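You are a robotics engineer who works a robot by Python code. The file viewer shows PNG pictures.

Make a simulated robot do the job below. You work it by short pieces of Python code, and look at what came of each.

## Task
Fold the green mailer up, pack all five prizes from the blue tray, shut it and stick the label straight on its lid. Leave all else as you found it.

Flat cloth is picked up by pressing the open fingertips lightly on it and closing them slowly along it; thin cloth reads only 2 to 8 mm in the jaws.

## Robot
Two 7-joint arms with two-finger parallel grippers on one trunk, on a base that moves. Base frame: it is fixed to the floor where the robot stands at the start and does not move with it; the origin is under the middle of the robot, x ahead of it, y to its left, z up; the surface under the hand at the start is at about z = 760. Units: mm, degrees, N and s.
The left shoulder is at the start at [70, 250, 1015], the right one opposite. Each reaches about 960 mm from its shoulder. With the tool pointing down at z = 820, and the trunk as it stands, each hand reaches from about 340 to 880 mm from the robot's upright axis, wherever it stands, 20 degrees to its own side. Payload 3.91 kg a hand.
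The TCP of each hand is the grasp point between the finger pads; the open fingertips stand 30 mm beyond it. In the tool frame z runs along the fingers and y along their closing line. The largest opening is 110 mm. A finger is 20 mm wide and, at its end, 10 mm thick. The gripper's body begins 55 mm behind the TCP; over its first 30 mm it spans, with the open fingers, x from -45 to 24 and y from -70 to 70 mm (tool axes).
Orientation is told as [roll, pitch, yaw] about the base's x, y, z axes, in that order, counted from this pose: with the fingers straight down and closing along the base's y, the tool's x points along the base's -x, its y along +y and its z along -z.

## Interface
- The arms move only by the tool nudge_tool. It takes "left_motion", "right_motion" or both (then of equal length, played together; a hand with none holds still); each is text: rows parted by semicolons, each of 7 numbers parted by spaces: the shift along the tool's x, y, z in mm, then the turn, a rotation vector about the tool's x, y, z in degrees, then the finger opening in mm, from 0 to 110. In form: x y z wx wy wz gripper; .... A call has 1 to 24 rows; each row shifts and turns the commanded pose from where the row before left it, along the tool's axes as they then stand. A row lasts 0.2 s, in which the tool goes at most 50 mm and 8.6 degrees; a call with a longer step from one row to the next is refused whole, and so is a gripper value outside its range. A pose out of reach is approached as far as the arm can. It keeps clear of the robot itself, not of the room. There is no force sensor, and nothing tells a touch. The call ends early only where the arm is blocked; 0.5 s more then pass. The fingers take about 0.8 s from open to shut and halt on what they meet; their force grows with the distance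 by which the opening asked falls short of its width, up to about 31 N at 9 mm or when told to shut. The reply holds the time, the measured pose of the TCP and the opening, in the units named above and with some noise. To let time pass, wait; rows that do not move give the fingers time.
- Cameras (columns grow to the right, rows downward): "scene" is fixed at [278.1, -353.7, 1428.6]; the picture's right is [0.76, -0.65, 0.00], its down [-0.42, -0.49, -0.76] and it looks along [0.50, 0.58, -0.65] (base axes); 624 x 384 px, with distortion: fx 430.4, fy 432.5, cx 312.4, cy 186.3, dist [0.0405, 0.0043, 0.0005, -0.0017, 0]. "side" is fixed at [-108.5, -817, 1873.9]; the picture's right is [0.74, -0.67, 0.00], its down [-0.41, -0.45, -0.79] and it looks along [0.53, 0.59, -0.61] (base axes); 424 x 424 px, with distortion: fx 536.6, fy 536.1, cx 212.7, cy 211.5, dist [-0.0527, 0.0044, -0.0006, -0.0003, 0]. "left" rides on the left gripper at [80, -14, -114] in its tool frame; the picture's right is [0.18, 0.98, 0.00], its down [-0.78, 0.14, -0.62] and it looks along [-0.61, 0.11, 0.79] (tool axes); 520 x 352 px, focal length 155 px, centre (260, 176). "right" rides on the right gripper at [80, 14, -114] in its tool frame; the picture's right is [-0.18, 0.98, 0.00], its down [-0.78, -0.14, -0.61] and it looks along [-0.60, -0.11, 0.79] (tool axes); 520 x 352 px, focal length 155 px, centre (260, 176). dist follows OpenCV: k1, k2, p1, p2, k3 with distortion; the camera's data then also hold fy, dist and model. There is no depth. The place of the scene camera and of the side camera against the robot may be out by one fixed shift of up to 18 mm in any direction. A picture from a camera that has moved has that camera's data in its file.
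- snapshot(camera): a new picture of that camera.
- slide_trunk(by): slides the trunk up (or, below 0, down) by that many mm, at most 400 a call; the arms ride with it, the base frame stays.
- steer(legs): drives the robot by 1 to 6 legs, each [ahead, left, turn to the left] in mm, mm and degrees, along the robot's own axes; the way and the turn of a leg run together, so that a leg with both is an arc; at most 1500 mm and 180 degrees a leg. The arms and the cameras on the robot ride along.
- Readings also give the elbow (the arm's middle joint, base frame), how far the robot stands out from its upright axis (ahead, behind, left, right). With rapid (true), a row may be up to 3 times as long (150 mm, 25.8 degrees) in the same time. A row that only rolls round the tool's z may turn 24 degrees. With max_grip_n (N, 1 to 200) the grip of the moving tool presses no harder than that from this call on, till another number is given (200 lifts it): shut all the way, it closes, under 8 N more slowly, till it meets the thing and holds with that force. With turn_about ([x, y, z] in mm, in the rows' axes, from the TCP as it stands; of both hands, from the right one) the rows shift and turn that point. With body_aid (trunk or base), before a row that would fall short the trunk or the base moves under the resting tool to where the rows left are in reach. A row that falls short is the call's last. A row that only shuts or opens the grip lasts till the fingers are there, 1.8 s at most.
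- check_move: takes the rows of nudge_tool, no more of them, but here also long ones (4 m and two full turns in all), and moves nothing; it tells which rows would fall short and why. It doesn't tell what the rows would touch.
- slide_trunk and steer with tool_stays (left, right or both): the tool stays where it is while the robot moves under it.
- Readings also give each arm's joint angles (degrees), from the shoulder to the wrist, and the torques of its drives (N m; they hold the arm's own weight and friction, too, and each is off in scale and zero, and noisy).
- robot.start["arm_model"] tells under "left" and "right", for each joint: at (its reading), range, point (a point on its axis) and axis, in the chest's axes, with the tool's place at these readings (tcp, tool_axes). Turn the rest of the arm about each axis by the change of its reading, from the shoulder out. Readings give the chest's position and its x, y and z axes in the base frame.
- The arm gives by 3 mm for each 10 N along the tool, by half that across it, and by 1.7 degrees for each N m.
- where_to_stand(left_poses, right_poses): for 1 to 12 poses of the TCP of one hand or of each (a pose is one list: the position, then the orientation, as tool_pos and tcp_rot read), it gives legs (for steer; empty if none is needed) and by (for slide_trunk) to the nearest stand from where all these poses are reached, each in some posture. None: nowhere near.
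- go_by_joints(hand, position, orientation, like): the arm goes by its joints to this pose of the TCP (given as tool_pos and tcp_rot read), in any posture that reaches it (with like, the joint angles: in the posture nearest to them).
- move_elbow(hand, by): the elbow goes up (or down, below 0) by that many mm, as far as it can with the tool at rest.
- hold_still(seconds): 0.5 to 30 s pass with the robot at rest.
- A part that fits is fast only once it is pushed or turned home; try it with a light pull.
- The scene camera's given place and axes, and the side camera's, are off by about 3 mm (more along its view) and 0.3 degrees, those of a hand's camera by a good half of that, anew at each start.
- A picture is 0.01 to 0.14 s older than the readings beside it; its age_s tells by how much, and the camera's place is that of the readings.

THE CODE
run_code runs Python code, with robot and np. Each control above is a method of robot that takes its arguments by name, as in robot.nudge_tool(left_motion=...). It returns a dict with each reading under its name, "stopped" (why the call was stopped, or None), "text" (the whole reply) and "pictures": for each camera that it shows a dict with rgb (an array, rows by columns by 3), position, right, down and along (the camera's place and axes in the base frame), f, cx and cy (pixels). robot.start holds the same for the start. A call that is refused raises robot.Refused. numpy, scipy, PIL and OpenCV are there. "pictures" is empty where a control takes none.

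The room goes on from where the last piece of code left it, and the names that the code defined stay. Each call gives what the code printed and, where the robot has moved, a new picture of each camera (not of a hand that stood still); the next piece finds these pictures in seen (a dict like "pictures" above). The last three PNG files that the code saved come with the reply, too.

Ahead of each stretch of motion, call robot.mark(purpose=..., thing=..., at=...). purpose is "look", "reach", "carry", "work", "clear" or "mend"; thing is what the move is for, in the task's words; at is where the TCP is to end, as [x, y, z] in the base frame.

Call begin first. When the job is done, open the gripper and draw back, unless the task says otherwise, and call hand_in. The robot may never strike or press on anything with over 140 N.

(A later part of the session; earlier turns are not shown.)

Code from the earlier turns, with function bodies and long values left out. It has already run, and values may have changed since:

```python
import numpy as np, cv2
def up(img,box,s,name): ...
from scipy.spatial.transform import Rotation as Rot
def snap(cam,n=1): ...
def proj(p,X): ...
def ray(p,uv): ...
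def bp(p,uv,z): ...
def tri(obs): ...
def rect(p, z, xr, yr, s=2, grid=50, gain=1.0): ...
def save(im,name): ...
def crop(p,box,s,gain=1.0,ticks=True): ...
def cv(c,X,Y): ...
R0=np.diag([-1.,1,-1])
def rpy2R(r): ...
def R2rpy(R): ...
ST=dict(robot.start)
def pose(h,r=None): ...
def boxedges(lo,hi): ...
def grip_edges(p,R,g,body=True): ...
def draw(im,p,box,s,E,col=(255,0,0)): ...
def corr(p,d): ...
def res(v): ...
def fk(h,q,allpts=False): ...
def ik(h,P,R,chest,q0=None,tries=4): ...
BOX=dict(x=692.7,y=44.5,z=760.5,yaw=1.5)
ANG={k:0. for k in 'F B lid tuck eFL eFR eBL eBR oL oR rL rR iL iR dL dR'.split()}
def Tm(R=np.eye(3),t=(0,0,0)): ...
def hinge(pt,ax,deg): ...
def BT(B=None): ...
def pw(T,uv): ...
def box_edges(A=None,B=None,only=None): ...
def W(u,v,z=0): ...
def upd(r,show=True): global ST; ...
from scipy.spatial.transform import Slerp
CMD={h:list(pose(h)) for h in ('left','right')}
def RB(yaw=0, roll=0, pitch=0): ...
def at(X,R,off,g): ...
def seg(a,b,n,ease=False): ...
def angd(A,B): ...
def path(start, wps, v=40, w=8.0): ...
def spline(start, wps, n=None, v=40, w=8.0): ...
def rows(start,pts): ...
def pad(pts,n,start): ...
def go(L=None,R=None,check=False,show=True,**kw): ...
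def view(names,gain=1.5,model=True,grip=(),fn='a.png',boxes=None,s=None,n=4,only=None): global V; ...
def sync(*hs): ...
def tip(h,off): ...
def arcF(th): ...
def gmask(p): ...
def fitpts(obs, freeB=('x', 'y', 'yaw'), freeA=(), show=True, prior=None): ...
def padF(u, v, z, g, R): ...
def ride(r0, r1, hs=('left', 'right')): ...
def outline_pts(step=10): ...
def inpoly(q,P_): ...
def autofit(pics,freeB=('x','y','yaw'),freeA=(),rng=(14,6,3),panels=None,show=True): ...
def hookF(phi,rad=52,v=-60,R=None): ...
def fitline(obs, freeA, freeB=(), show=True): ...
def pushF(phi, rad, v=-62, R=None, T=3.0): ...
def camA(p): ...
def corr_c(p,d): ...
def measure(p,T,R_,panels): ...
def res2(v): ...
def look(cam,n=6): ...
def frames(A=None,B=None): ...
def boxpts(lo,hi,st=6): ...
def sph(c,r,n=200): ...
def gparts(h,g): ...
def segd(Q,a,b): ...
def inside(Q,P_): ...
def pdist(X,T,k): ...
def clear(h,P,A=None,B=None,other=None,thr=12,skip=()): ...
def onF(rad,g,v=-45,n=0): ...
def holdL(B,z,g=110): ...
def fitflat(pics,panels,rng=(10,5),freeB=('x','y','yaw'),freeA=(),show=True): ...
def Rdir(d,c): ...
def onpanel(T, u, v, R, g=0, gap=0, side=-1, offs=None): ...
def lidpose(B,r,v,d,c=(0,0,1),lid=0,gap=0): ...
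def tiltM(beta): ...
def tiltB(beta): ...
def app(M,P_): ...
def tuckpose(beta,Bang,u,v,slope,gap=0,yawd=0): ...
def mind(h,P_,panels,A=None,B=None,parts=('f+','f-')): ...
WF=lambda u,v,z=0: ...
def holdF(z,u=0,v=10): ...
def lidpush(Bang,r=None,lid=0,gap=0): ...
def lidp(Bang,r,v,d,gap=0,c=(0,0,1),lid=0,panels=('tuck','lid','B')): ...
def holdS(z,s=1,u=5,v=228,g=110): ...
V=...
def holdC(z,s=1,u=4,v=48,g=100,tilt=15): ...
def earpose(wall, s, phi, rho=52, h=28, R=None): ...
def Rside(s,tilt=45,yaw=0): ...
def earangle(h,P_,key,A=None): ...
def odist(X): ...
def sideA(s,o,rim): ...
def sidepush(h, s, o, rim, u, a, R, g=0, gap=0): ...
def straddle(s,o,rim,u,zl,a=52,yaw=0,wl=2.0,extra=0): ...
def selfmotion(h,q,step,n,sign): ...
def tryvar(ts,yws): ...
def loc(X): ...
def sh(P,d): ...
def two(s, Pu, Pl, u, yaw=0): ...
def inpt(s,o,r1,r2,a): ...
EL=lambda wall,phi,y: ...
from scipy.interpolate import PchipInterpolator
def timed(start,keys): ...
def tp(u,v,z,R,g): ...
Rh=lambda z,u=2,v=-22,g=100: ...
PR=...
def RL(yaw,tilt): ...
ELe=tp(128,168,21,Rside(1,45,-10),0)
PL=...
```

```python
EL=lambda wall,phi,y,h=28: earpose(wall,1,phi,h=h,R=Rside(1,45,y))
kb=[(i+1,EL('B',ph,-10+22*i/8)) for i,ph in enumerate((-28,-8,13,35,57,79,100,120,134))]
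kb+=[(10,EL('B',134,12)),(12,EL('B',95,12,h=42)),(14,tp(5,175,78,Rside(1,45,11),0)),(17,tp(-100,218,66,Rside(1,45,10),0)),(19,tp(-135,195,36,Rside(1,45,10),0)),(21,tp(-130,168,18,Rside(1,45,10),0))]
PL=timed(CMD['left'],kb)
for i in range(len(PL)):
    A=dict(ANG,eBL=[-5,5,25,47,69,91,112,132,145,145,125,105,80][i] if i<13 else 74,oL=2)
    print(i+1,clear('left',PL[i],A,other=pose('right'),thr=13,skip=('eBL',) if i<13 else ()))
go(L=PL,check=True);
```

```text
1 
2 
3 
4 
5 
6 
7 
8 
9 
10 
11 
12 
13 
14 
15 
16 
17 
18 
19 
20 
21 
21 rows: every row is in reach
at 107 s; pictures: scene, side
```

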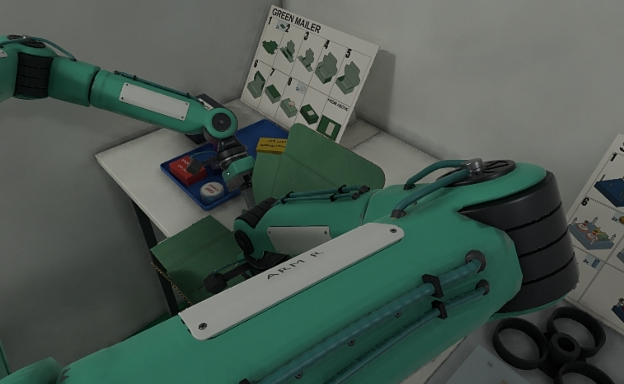

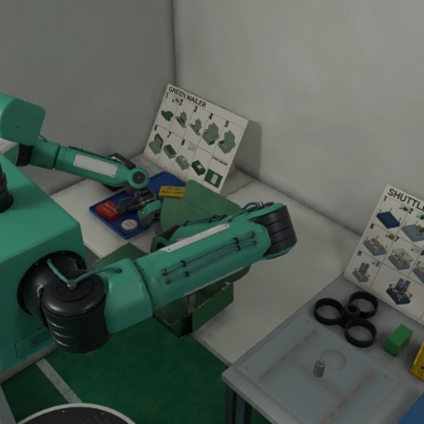

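```python
robot.mark(purpose='work',thing='green mailer: fold left back ear in',at=PL[9][0].round().tolist())
r=go(L=PL[:10])
ANG.update(eBL=145)
view(['right','left'],fn='b.png',model=True)
```

```text
t 110.0 stopped None
 l [554.6, 154.6, 817.6] [-45.1, 0.2, 15.1] g0.0 q[68, 52, -103, 114, 76, -24, 74] err [-0.4 -0.8 -2.4] [-0.1  0.2  0. ]
 r [517.2, 27.3, 792.9] [0.0, 0.0, 3.1] g99.5 q[92, 11, -126, 105, 81, -55, 93] err [1.  1.8 9.1] [0. 0. 0.]
at 110 s; pictures: scene, left, side, b.png
```

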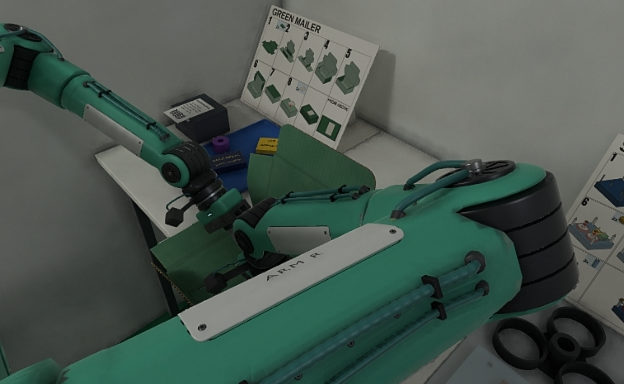

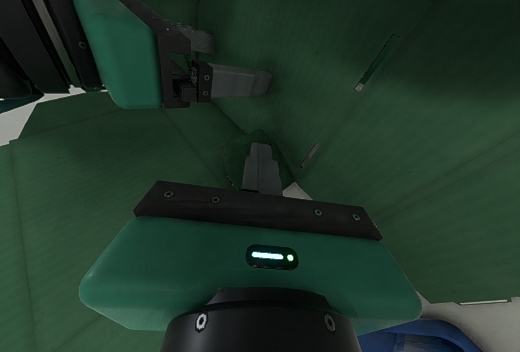

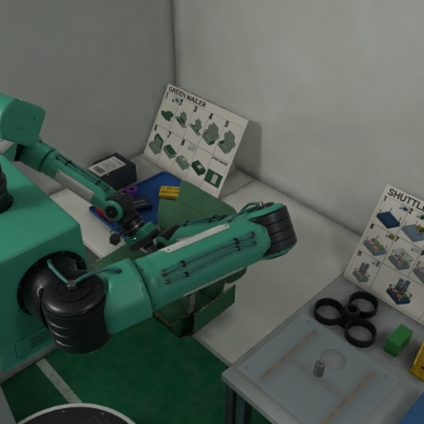

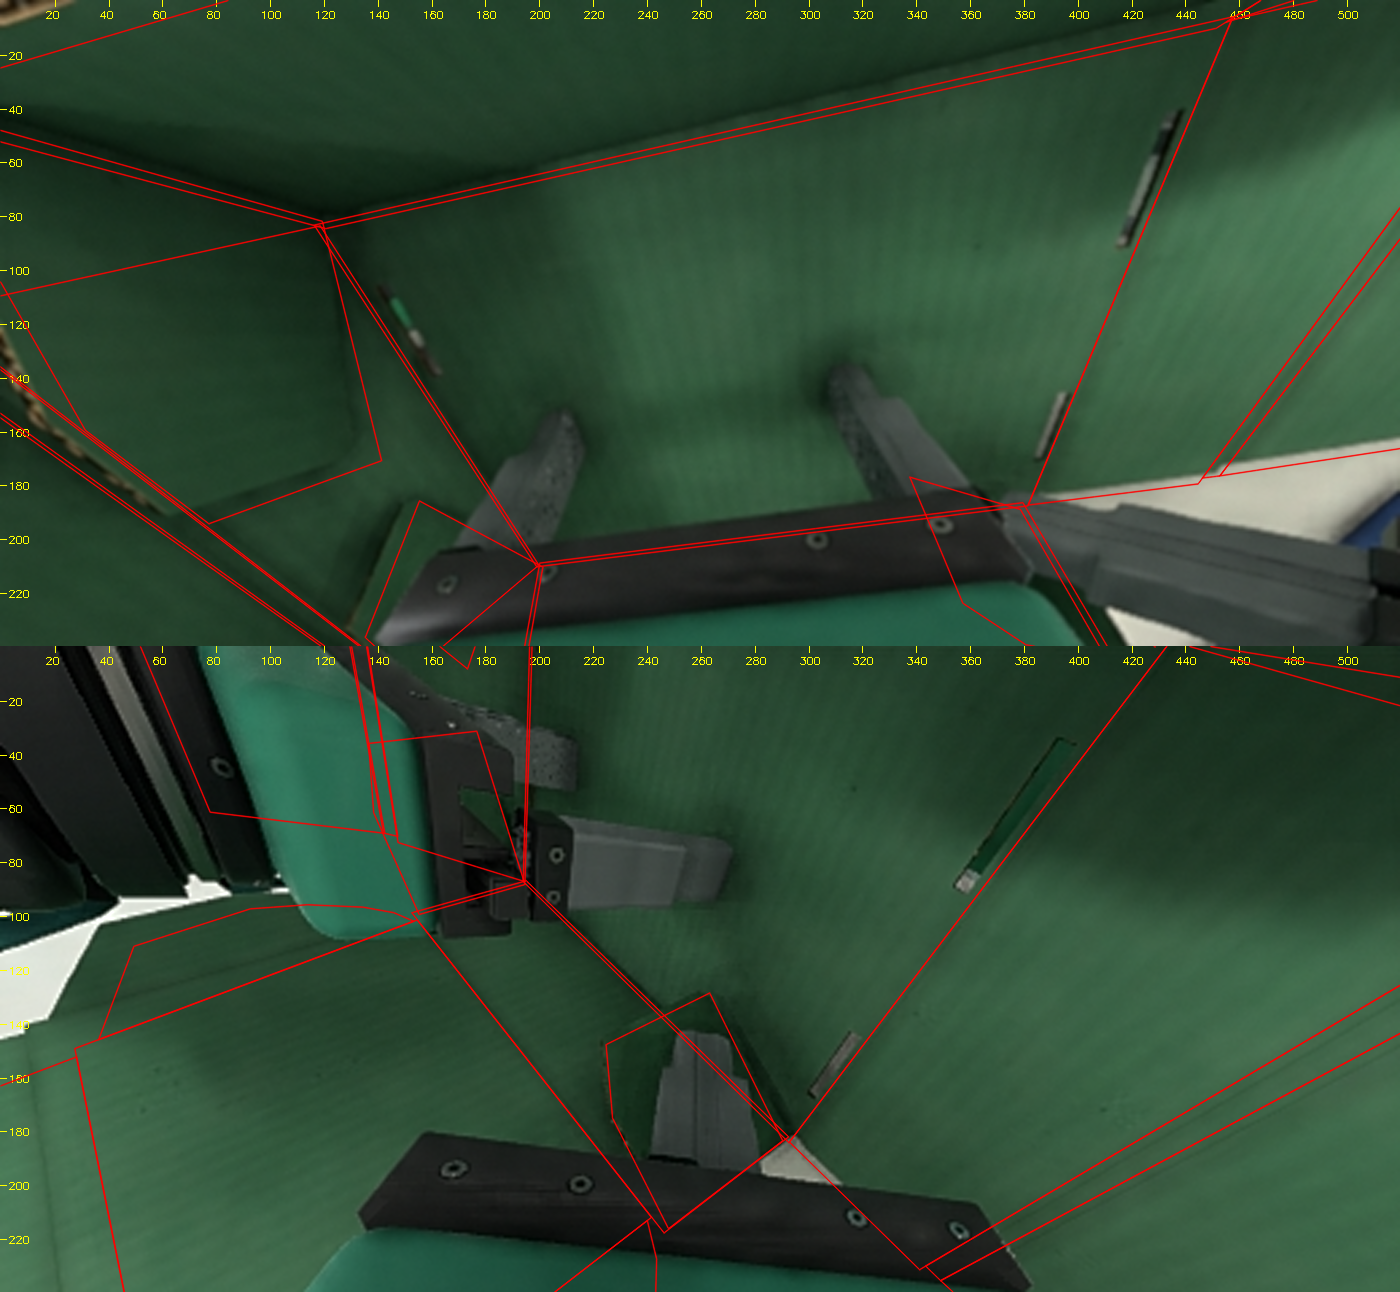

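```python
robot.mark(purpose='reach',thing='green mailer: left front ear',at=PL[-1][0].round().tolist())
r=go(L=PL[10:],show=False)
ANG.update(eBL=74)
view(['right','left'],fn='b.png',model=True)
upd(r);
```

```text
t: 111.9
left_tool_pos: [441.3, 267.2, 855.0]
left_tcp_rot: [-45.3, -0.2, 13.5]
left_finger_gap: 0.0
left_joint angles: [66.6, 78.3, -105.0, 130.4, 89.5, -24.3, 50.2]
left_joint torques: [12.18, 7.89, 7.03, 4.02, 0.29, 0.72, 0.19]
left_elbow: [225.2, 676.1, 1148.4]
right_tool_pos: [518.2, 26.4, 794.0]
right_tcp_rot: [0.0, 0.1, 3.1]
right_finger_gap: 99.8
right_joint angles: [91.7, 11.4, -126.0, 10
t 111.9 stopped stopped in row 8 (left hand): the arm was blocked; the commanded pose is now the measured one
 l [441.3, 267.2, 855.0] [-45.3, -0.2, 13.5] g0.0 q[67, 78, -105, 130, 90, -24, 50] err [71.8 38.3 53. ] [-0.2 -0.3  0.4]
 r [518.2, 26.4, 794.0] [0.0, 0.1, 3.1] g99.8 q[92, 11, -126, 105, 81, -55, 93] err [ 2.   0.9 10.2] [-0.   0.1  0. ]
at 112 s; pictures: scene, left, side, b.png
```

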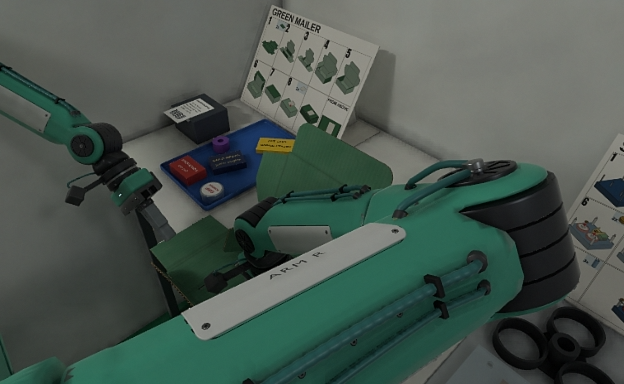

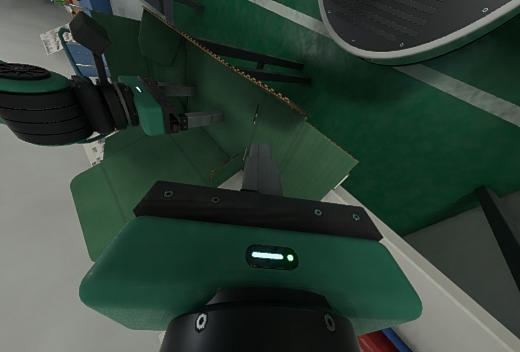

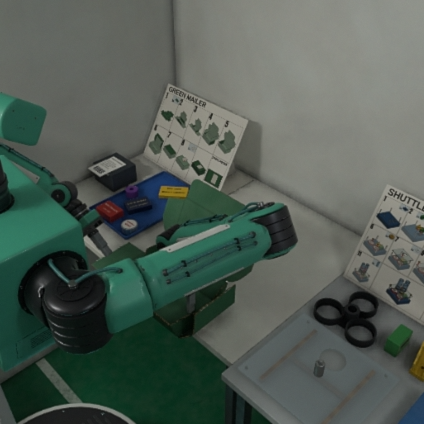

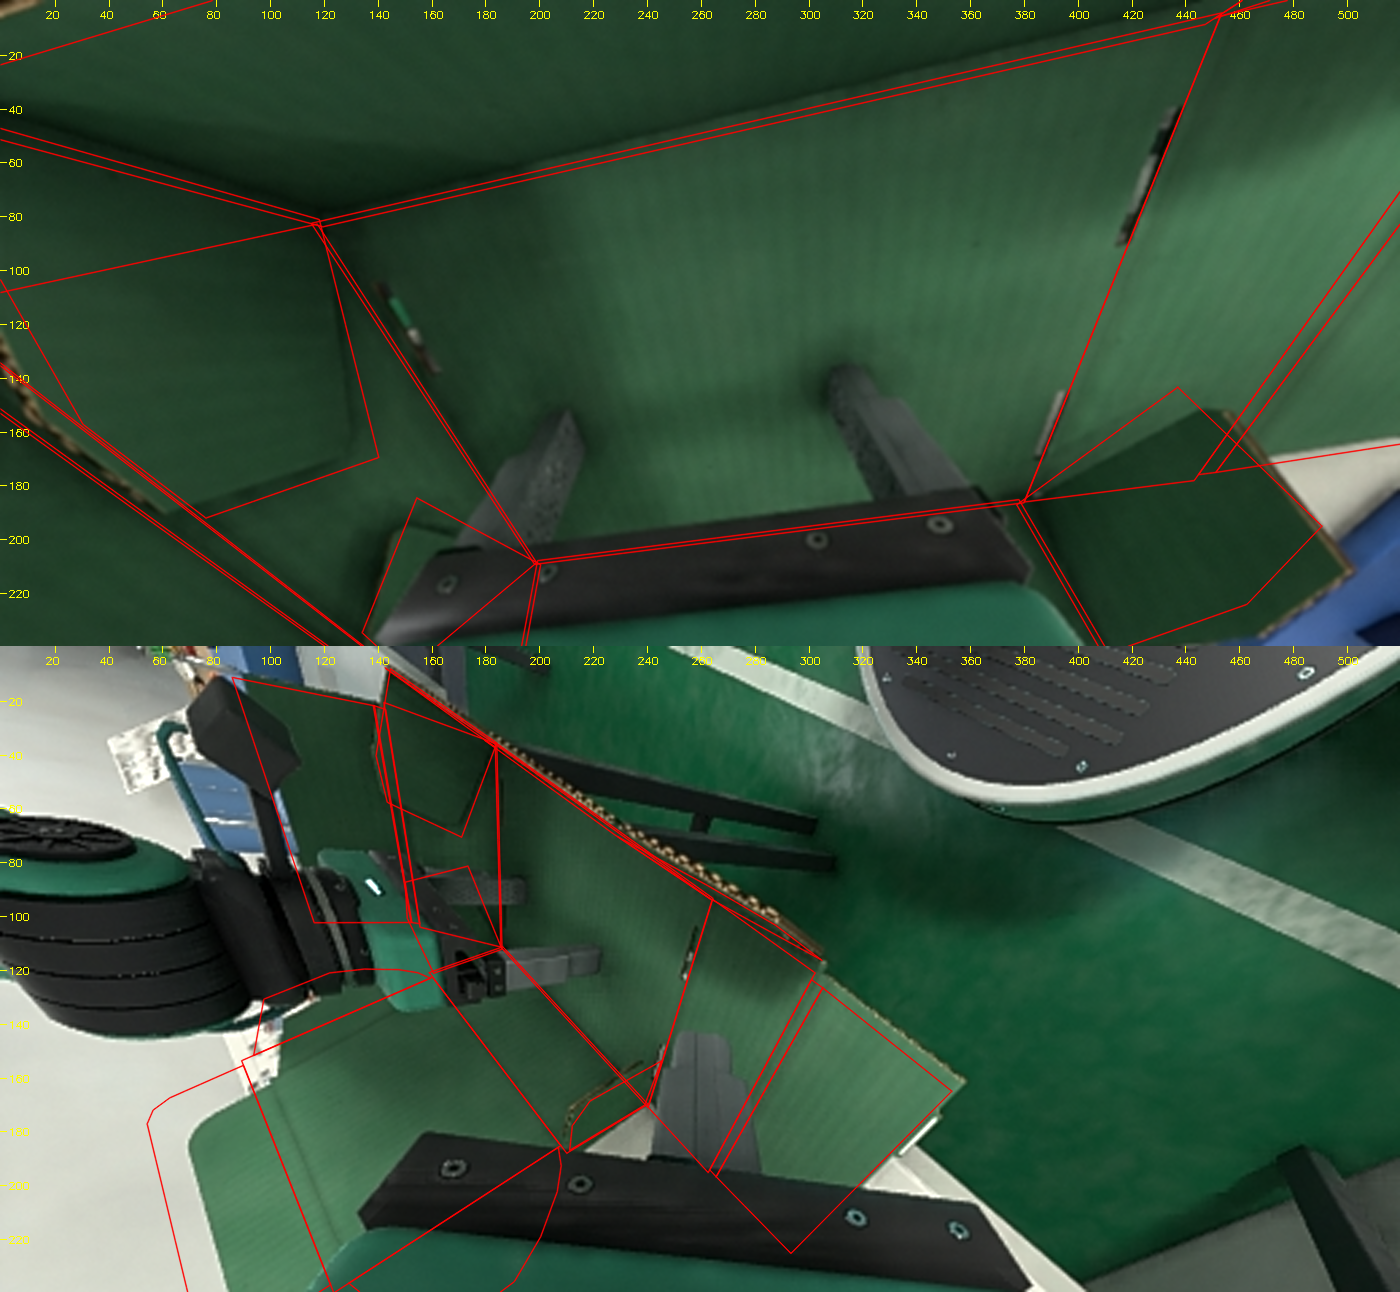

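```python
print(r['text'])
robot.mark(purpose='mend',thing='give the left elbow room from the wall',at=ST['left_tool_pos'])
r=robot.steer(legs=[[0,-60,0]],tool_stays='both'); upd(r,False)
sync('left','right'); upd(r); print(r['text'][:200], r['left_elbow'], r['right_elbow'], r['robot x, y, heading'], r['chest position'])
```

```text
t: 111.9
left_tool_pos: [441.3, 267.2, 855.0]
left_tcp_rot: [-45.3, -0.2, 13.5]
left_finger_gap: 0.0
left_joint angles: [66.6, 78.3, -105.0, 130.4, 89.5, -24.3, 50.2]
left_joint torques: [12.18, 7.89, 7.03, 4.02, 0.29, 0.72, 0.19]
left_elbow: [225.2, 676.1, 1148.4]
right_tool_pos: [518.2, 26.4, 794.0]
right_tcp_rot: [0.0, 0.1, 3.1]
right_finger_gap: 99.8
right_joint angles: [91.7, 11.4, -126.0, 105.2, 81.2, -55.3, 92.8]
right_joint torques: [21.56, -0.19, 7.39, 0.79, 0.12, 0.12, 0.12]
right_elbow: [526.8, -274.1, 1194.3]
left joints allow a turn about the tool's z of: [220.0, -120.0]
trunk travel left (down, up): [-629.0, 311.0]
robot x, y, heading: [62.2, 35.3, -0.0]
stands out: [530.0, 290.0, 713.0, 386.0]
chest position: [66.2, 38.7, 1197.5]
chest axes: [[1.0, -0.0026, -0.0031], [0.0026, 1.0, -0.0003], [0.0031, 0.0003, 1.0]]
stopped in row 8 (left hand): the arm was blocked; the commanded pose is now the measured one
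t 113.6 stopped None
 l [441.7, 268.1, 855.1] [-45.3, -0.2, 13.4] g0.0 q[65, 86, -102, 126, 110, -28, 27] err [0. 0. 0.] [0. 0. 0.]
 r [517.5, 28.6, 794.0] [0.0, 0.1, 2.9] g99.8 q[90, 4, -123, 99, 84, -57, 94] err [0. 0. 0.] [0. 0. 0.]
t: 113.6
left_tool_pos: [441.7, 268.1, 855.1]
left_tcp_rot: [-45.3, -0.2, 13.4]
left_finger_gap: 0.0
left_joint angles: [64.8, 85.5, -102.4, 126.5, 109.6, -28.0, 26.8]
left_joint torques: [9.2, 6.15,  [178.6, 627.3, 1165.9] [530.5, -281.9, 1183.6] [62.3, -20.3, -0.3] [65.7, -18.4, 1197.7]
at 114 s; pictures: scene, side
```

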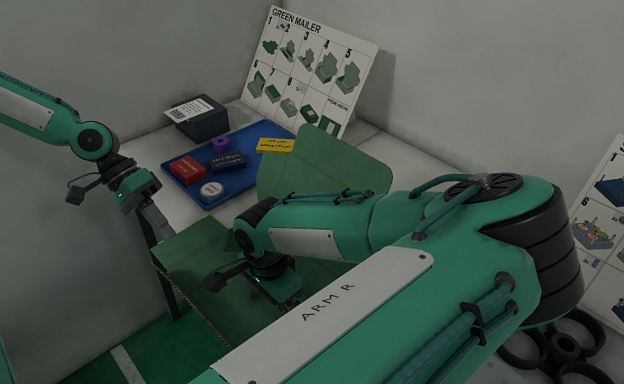

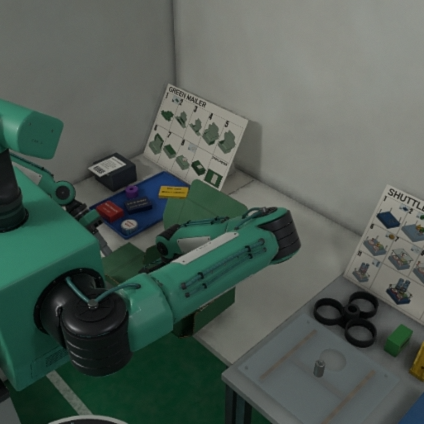

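```python
ch=np.array(ST['chest position'])
ANG.update(lid=-10,B=72,eBL=70)
view(['scene','side'],fn='a.png',boxes={'scene':(130,90,450,384),'side':(90,150,300,340)})
fitflat([V['scene'],V['side']],['lid','tuck','dL'],freeB=(),freeA=('lid',))
view(['right','left'],fn='b.png',model=True,gain=2)
```

```text
[24, 24] {} {'lid': -10.6} med 0.54
at 114 s; pictures: a.png, b.png
```

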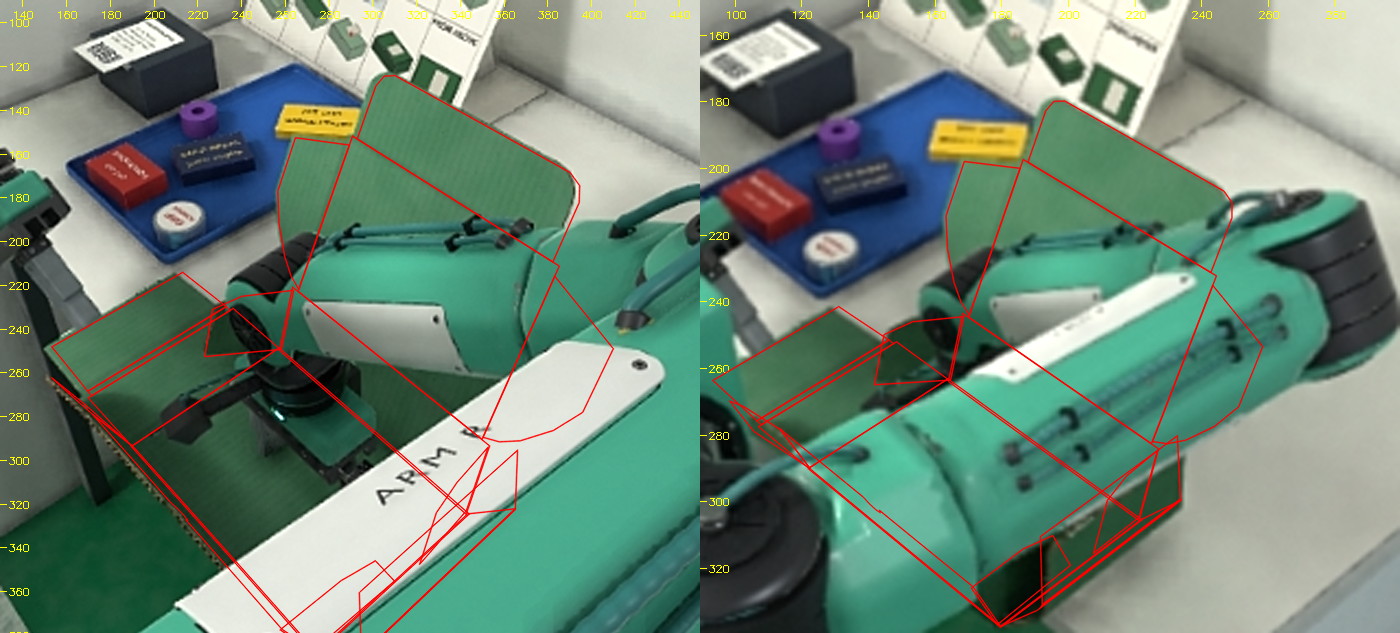

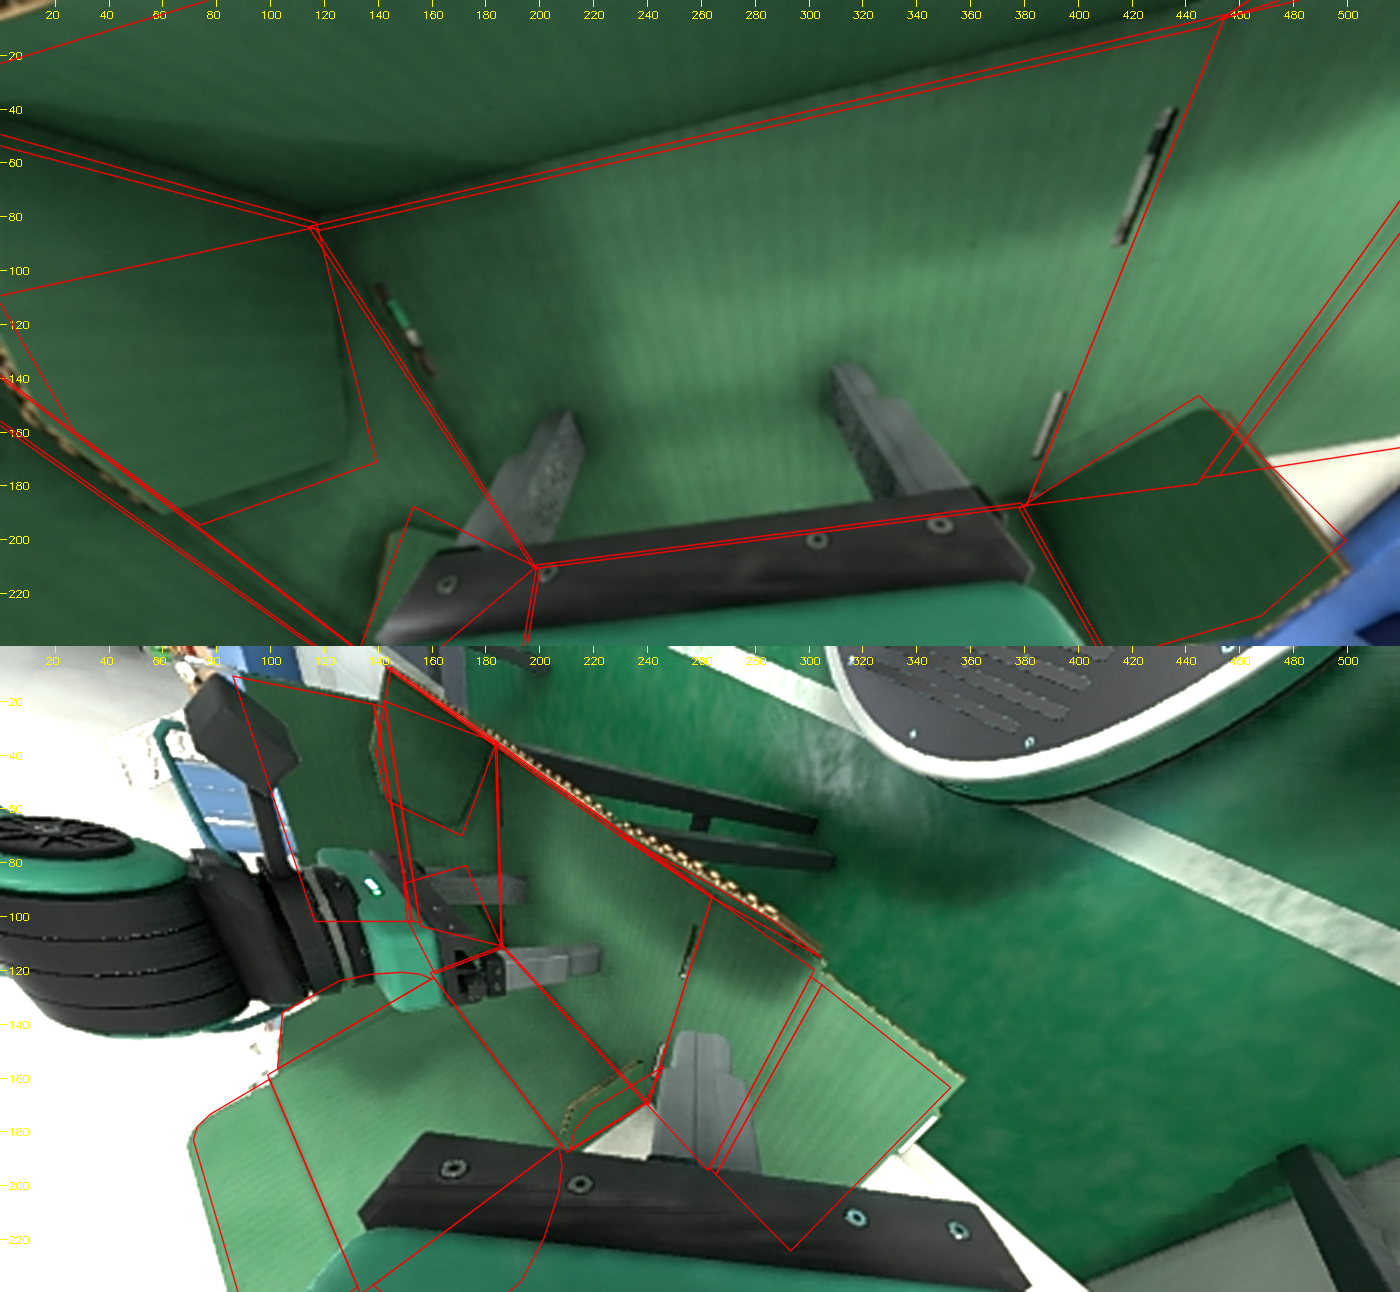

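```python
pr,pl=V['right'],V['left']
obs=[(pr,'eBL',(82,195,-1.5),(449,151.5)),(pr,'eBL',(134,195,-1.5),(501,212)),(pl,'eBL',(134,195,-1.5),(219,163)),(pl,'eBL',(82,195,-1.5),(238,154))]
fitpts(obs,freeB=(),freeA=('B','eBL'))
fitflat([V['scene'],V['side'],pl],['lid','tuck','dL'],freeB=(),freeA=('lid',))
fitline([(pl,'F',(-151,-121,-1.5),(-151,121,-1.5),(254,78.5)),(pl,'F',(-151,-121,-1.5),(-151,121,-1.5),(200,42))],('F',))
kf=[(2,tp(-108,216,62,Rside(1,45,10),0)),(4,tp(-138,195,34,Rside(1,45,10),0)),(6,tp(-130,168,17,Rside(1,45,10),0))]
kf+=[(7+i,EL('F',ph,10-22*i/8)) for i,ph in enumerate((-28,-8,13,35,57,79,100,120,134))]+[(16,EL('F',134,-12))]
PL=timed(CMD['left'],kf)
PR=timed(CMD['right'],[(3,Rh(-9)),(16,Rh(-9))])
for i in range(len(PL)):
    print(i+1,clear('left',PL[i],other=Rh(0),thr=13,skip=('eFL',) if i>5 else ()))
go(L=PL,R=PR,check=True);
```

```text
{} {'B': np.float64(66.9), 'eBL': np.float64(71.6)} res [-0.   0.3 -2.3 -0.9 -2.6 11.6  4.7  3.2]
[24, 25, 30] {} {'lid': -2.3} med 0.59
{} {'F': 66.2} [-0.2  0.2]
1 
2 
3 
4 
5 
6 f--eFL 12
7 
8 
9 
10 
11 
12 
13 
14 
15 
16 
16 rows: every row is in reach
at 114 s; pictures: scene, side
```

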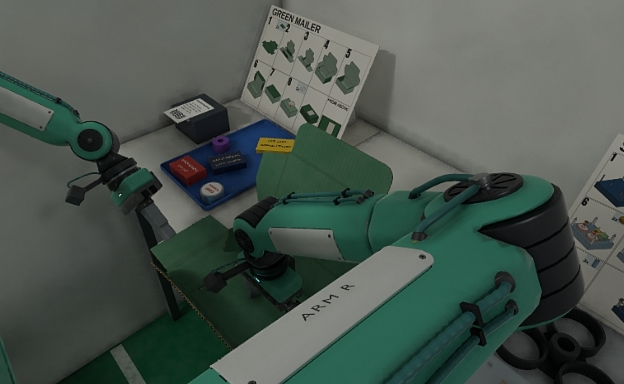

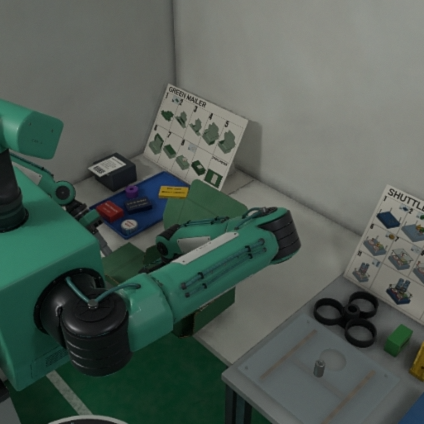

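```python
robot.mark(purpose='work',thing='green mailer: fold left front ear in',at=PL[-1][0].round().tolist())
r=go(L=PL,R=PR); print(ST['left_elbow'])
ANG.update(eFL=145)
view(['right','left'],fn='b.png',model=True,gain=2)
```

```text
t 117.3 stopped None
 l [455.7, 148.5, 825.1] [-45.3, 0.2, -8.8] g0.0 q[66, 63, -102, 120, 105, -36, 26] err [ 0.8 -1.5  1.9] [-0.3  0.2  0.1]
 r [517.4, 29.0, 793.8] [0.0, -0.2, 3.0] g99.8 q[90, 4, -123, 99, 84, -57, 94] err [ 1.2  3.5 10. ] [ 0.  -0.2 -0.1]
[309.9, 577.4, 1106.9]
at 117 s; pictures: scene, left, side, b.png
```

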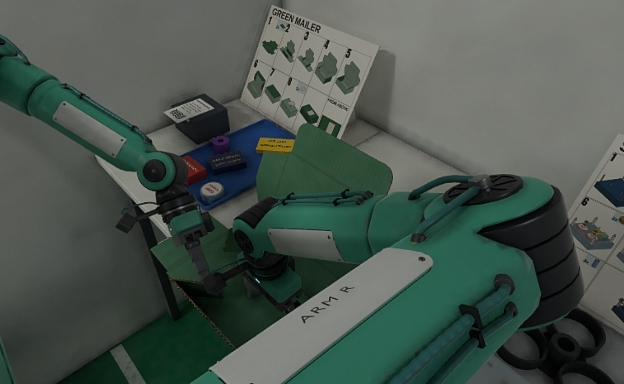

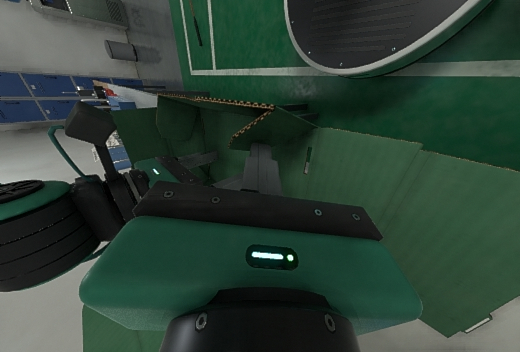

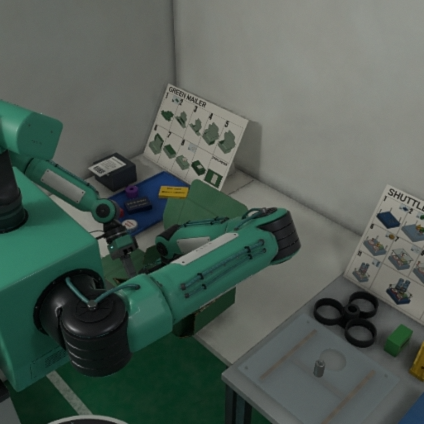

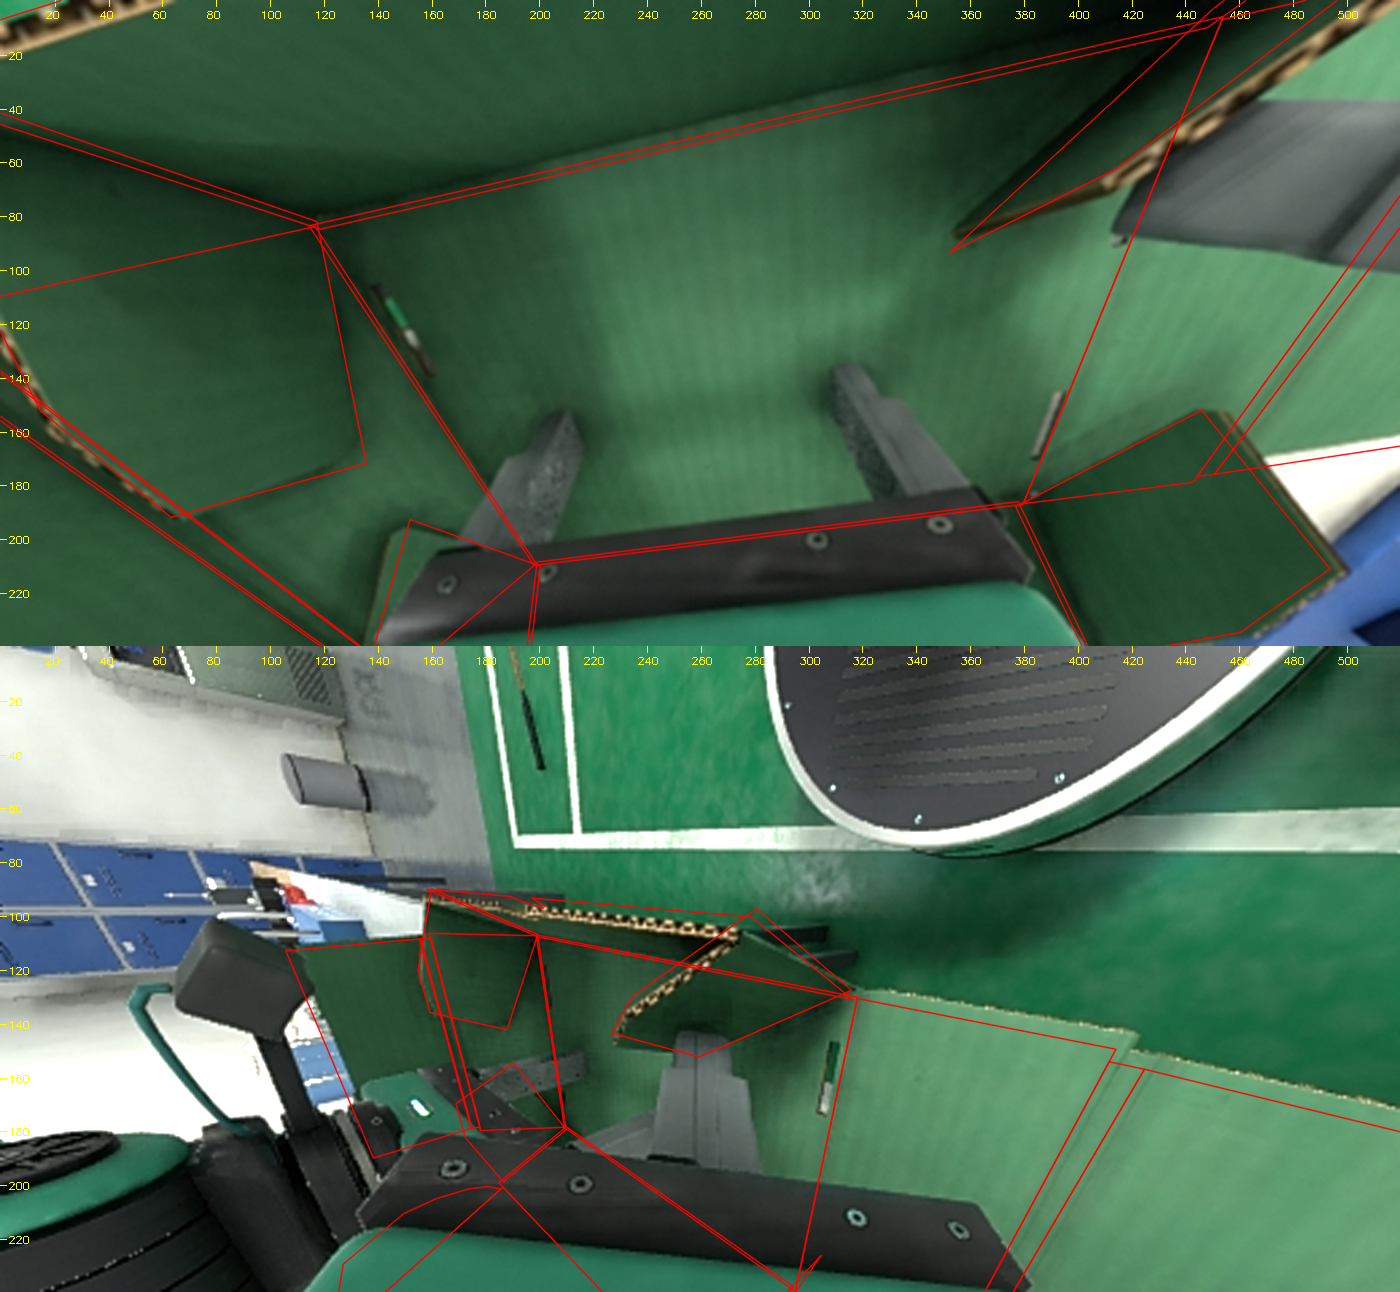

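```python
ANG.update(eFL=72)
Lp=lambda z,g,u=0,v=140,tilt=10: tp(u,v,z,RL(-90,tilt),g)
PL=timed(CMD['left'],[(2,EL('F',100,-12,h=44)),(4,tp(-32,145,85,RL(-24,38),8)),(8,tp(-10,148,112,RL(-56,24),55)),(13,Lp(98,86))])
for i in range(len(PL)):
    print(i+1,clear('left',PL[i],other=Rh(0),thr=13,skip=('eFL',) if i<4 else ()))
r=go(L=PL,check=True)
```

```text
TOO FAST 24.8 9.2
1 
2 
3 
4 
5 
6 
7 
8 
9 
10 
11 
12 
13 
13 rows: every row is in reach
at 117 s; pictures: scene, side
```

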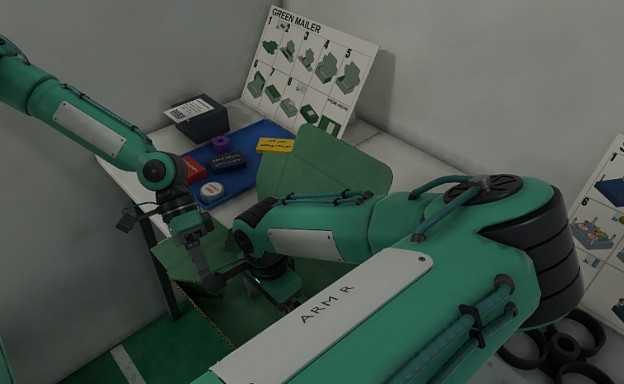

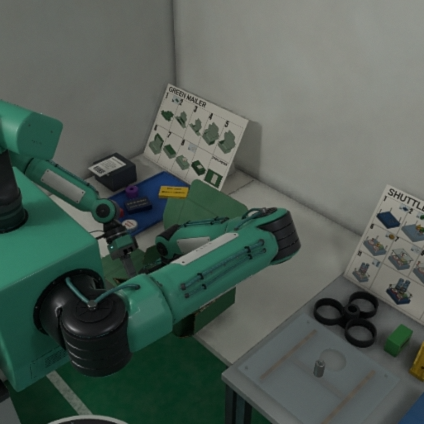

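```python
PL=timed(CMD['left'],[(2,EL('F',100,-12,h=44)),(4,tp(-32,145,85,RL(-20,39),8)),(9,tp(-10,148,112,RL(-55,24),55)),(14,Lp(98,86))])
robot.mark(purpose='reach',thing='green mailer: tops of the two left ears',at=PL[-1][0].round().tolist())
r=go(L=PL); print(ST['left_elbow'])
view(['right','left'],fn='b.png',model=True,gain=2)
```

```text
t 120.5 stopped None
 l [504.5, 191.5, 891.1] [0.0, -10.1, -87.1] g86.0 q[83, 58, -102, 126, 79, -68, -18] err [-0.8 -0.9  0.8] [-0.1 -0.  -0.2]
 r [517.4, 29.0, 793.8] [0.0, -0.2, 3.0] g99.8 q[90, 4, -123, 99, 84, -57, 94] err [ 1.2  3.5 10. ] [ 0.  -0.2 -0.1]
[359.6, 556.0, 1158.3]
at 120 s; pictures: scene, left, side, b.png
```

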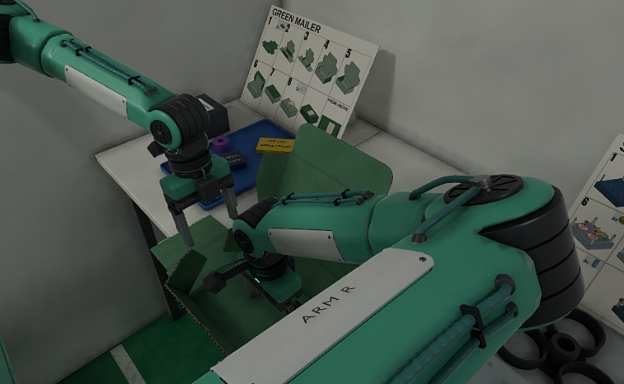

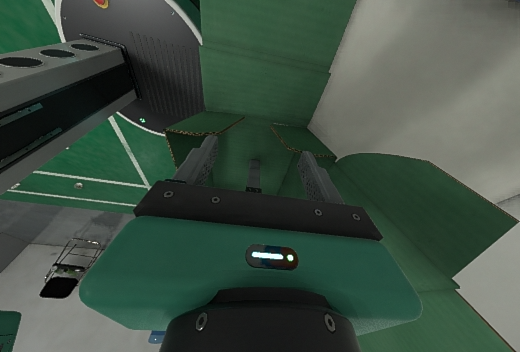

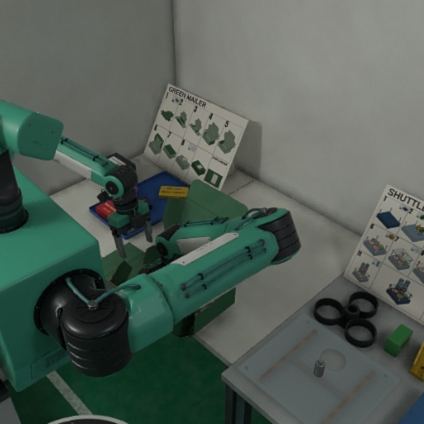

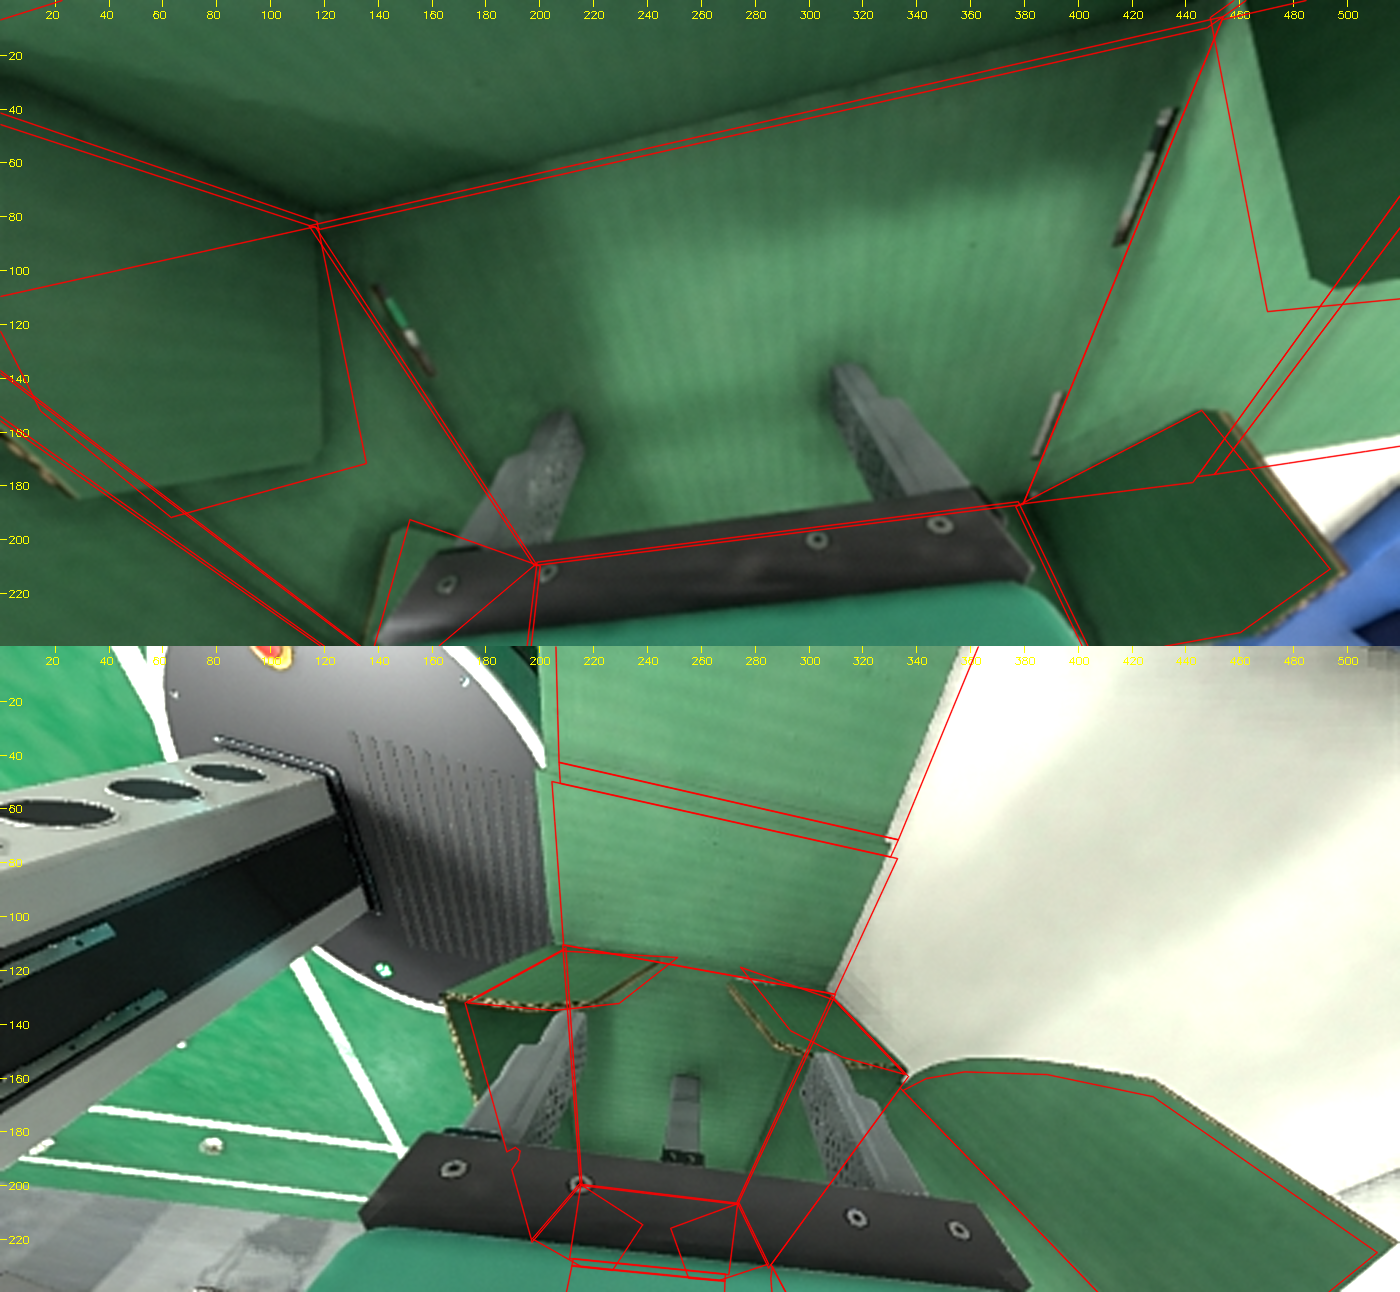

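```python
pr,pl=V['right'],V['left']
save(crop(pl,(150,95,350,195),7,2.4),'a.png')
save(crop(pr,(400,0,520,260),4,2.4),'b.png')
view(['scene'],fn='c.png',boxes={'scene':(140,190,290,330)},grip=('left',),gain=2.2)
```

```text
at 120 s; pictures: a.png, b.png, c.png
```

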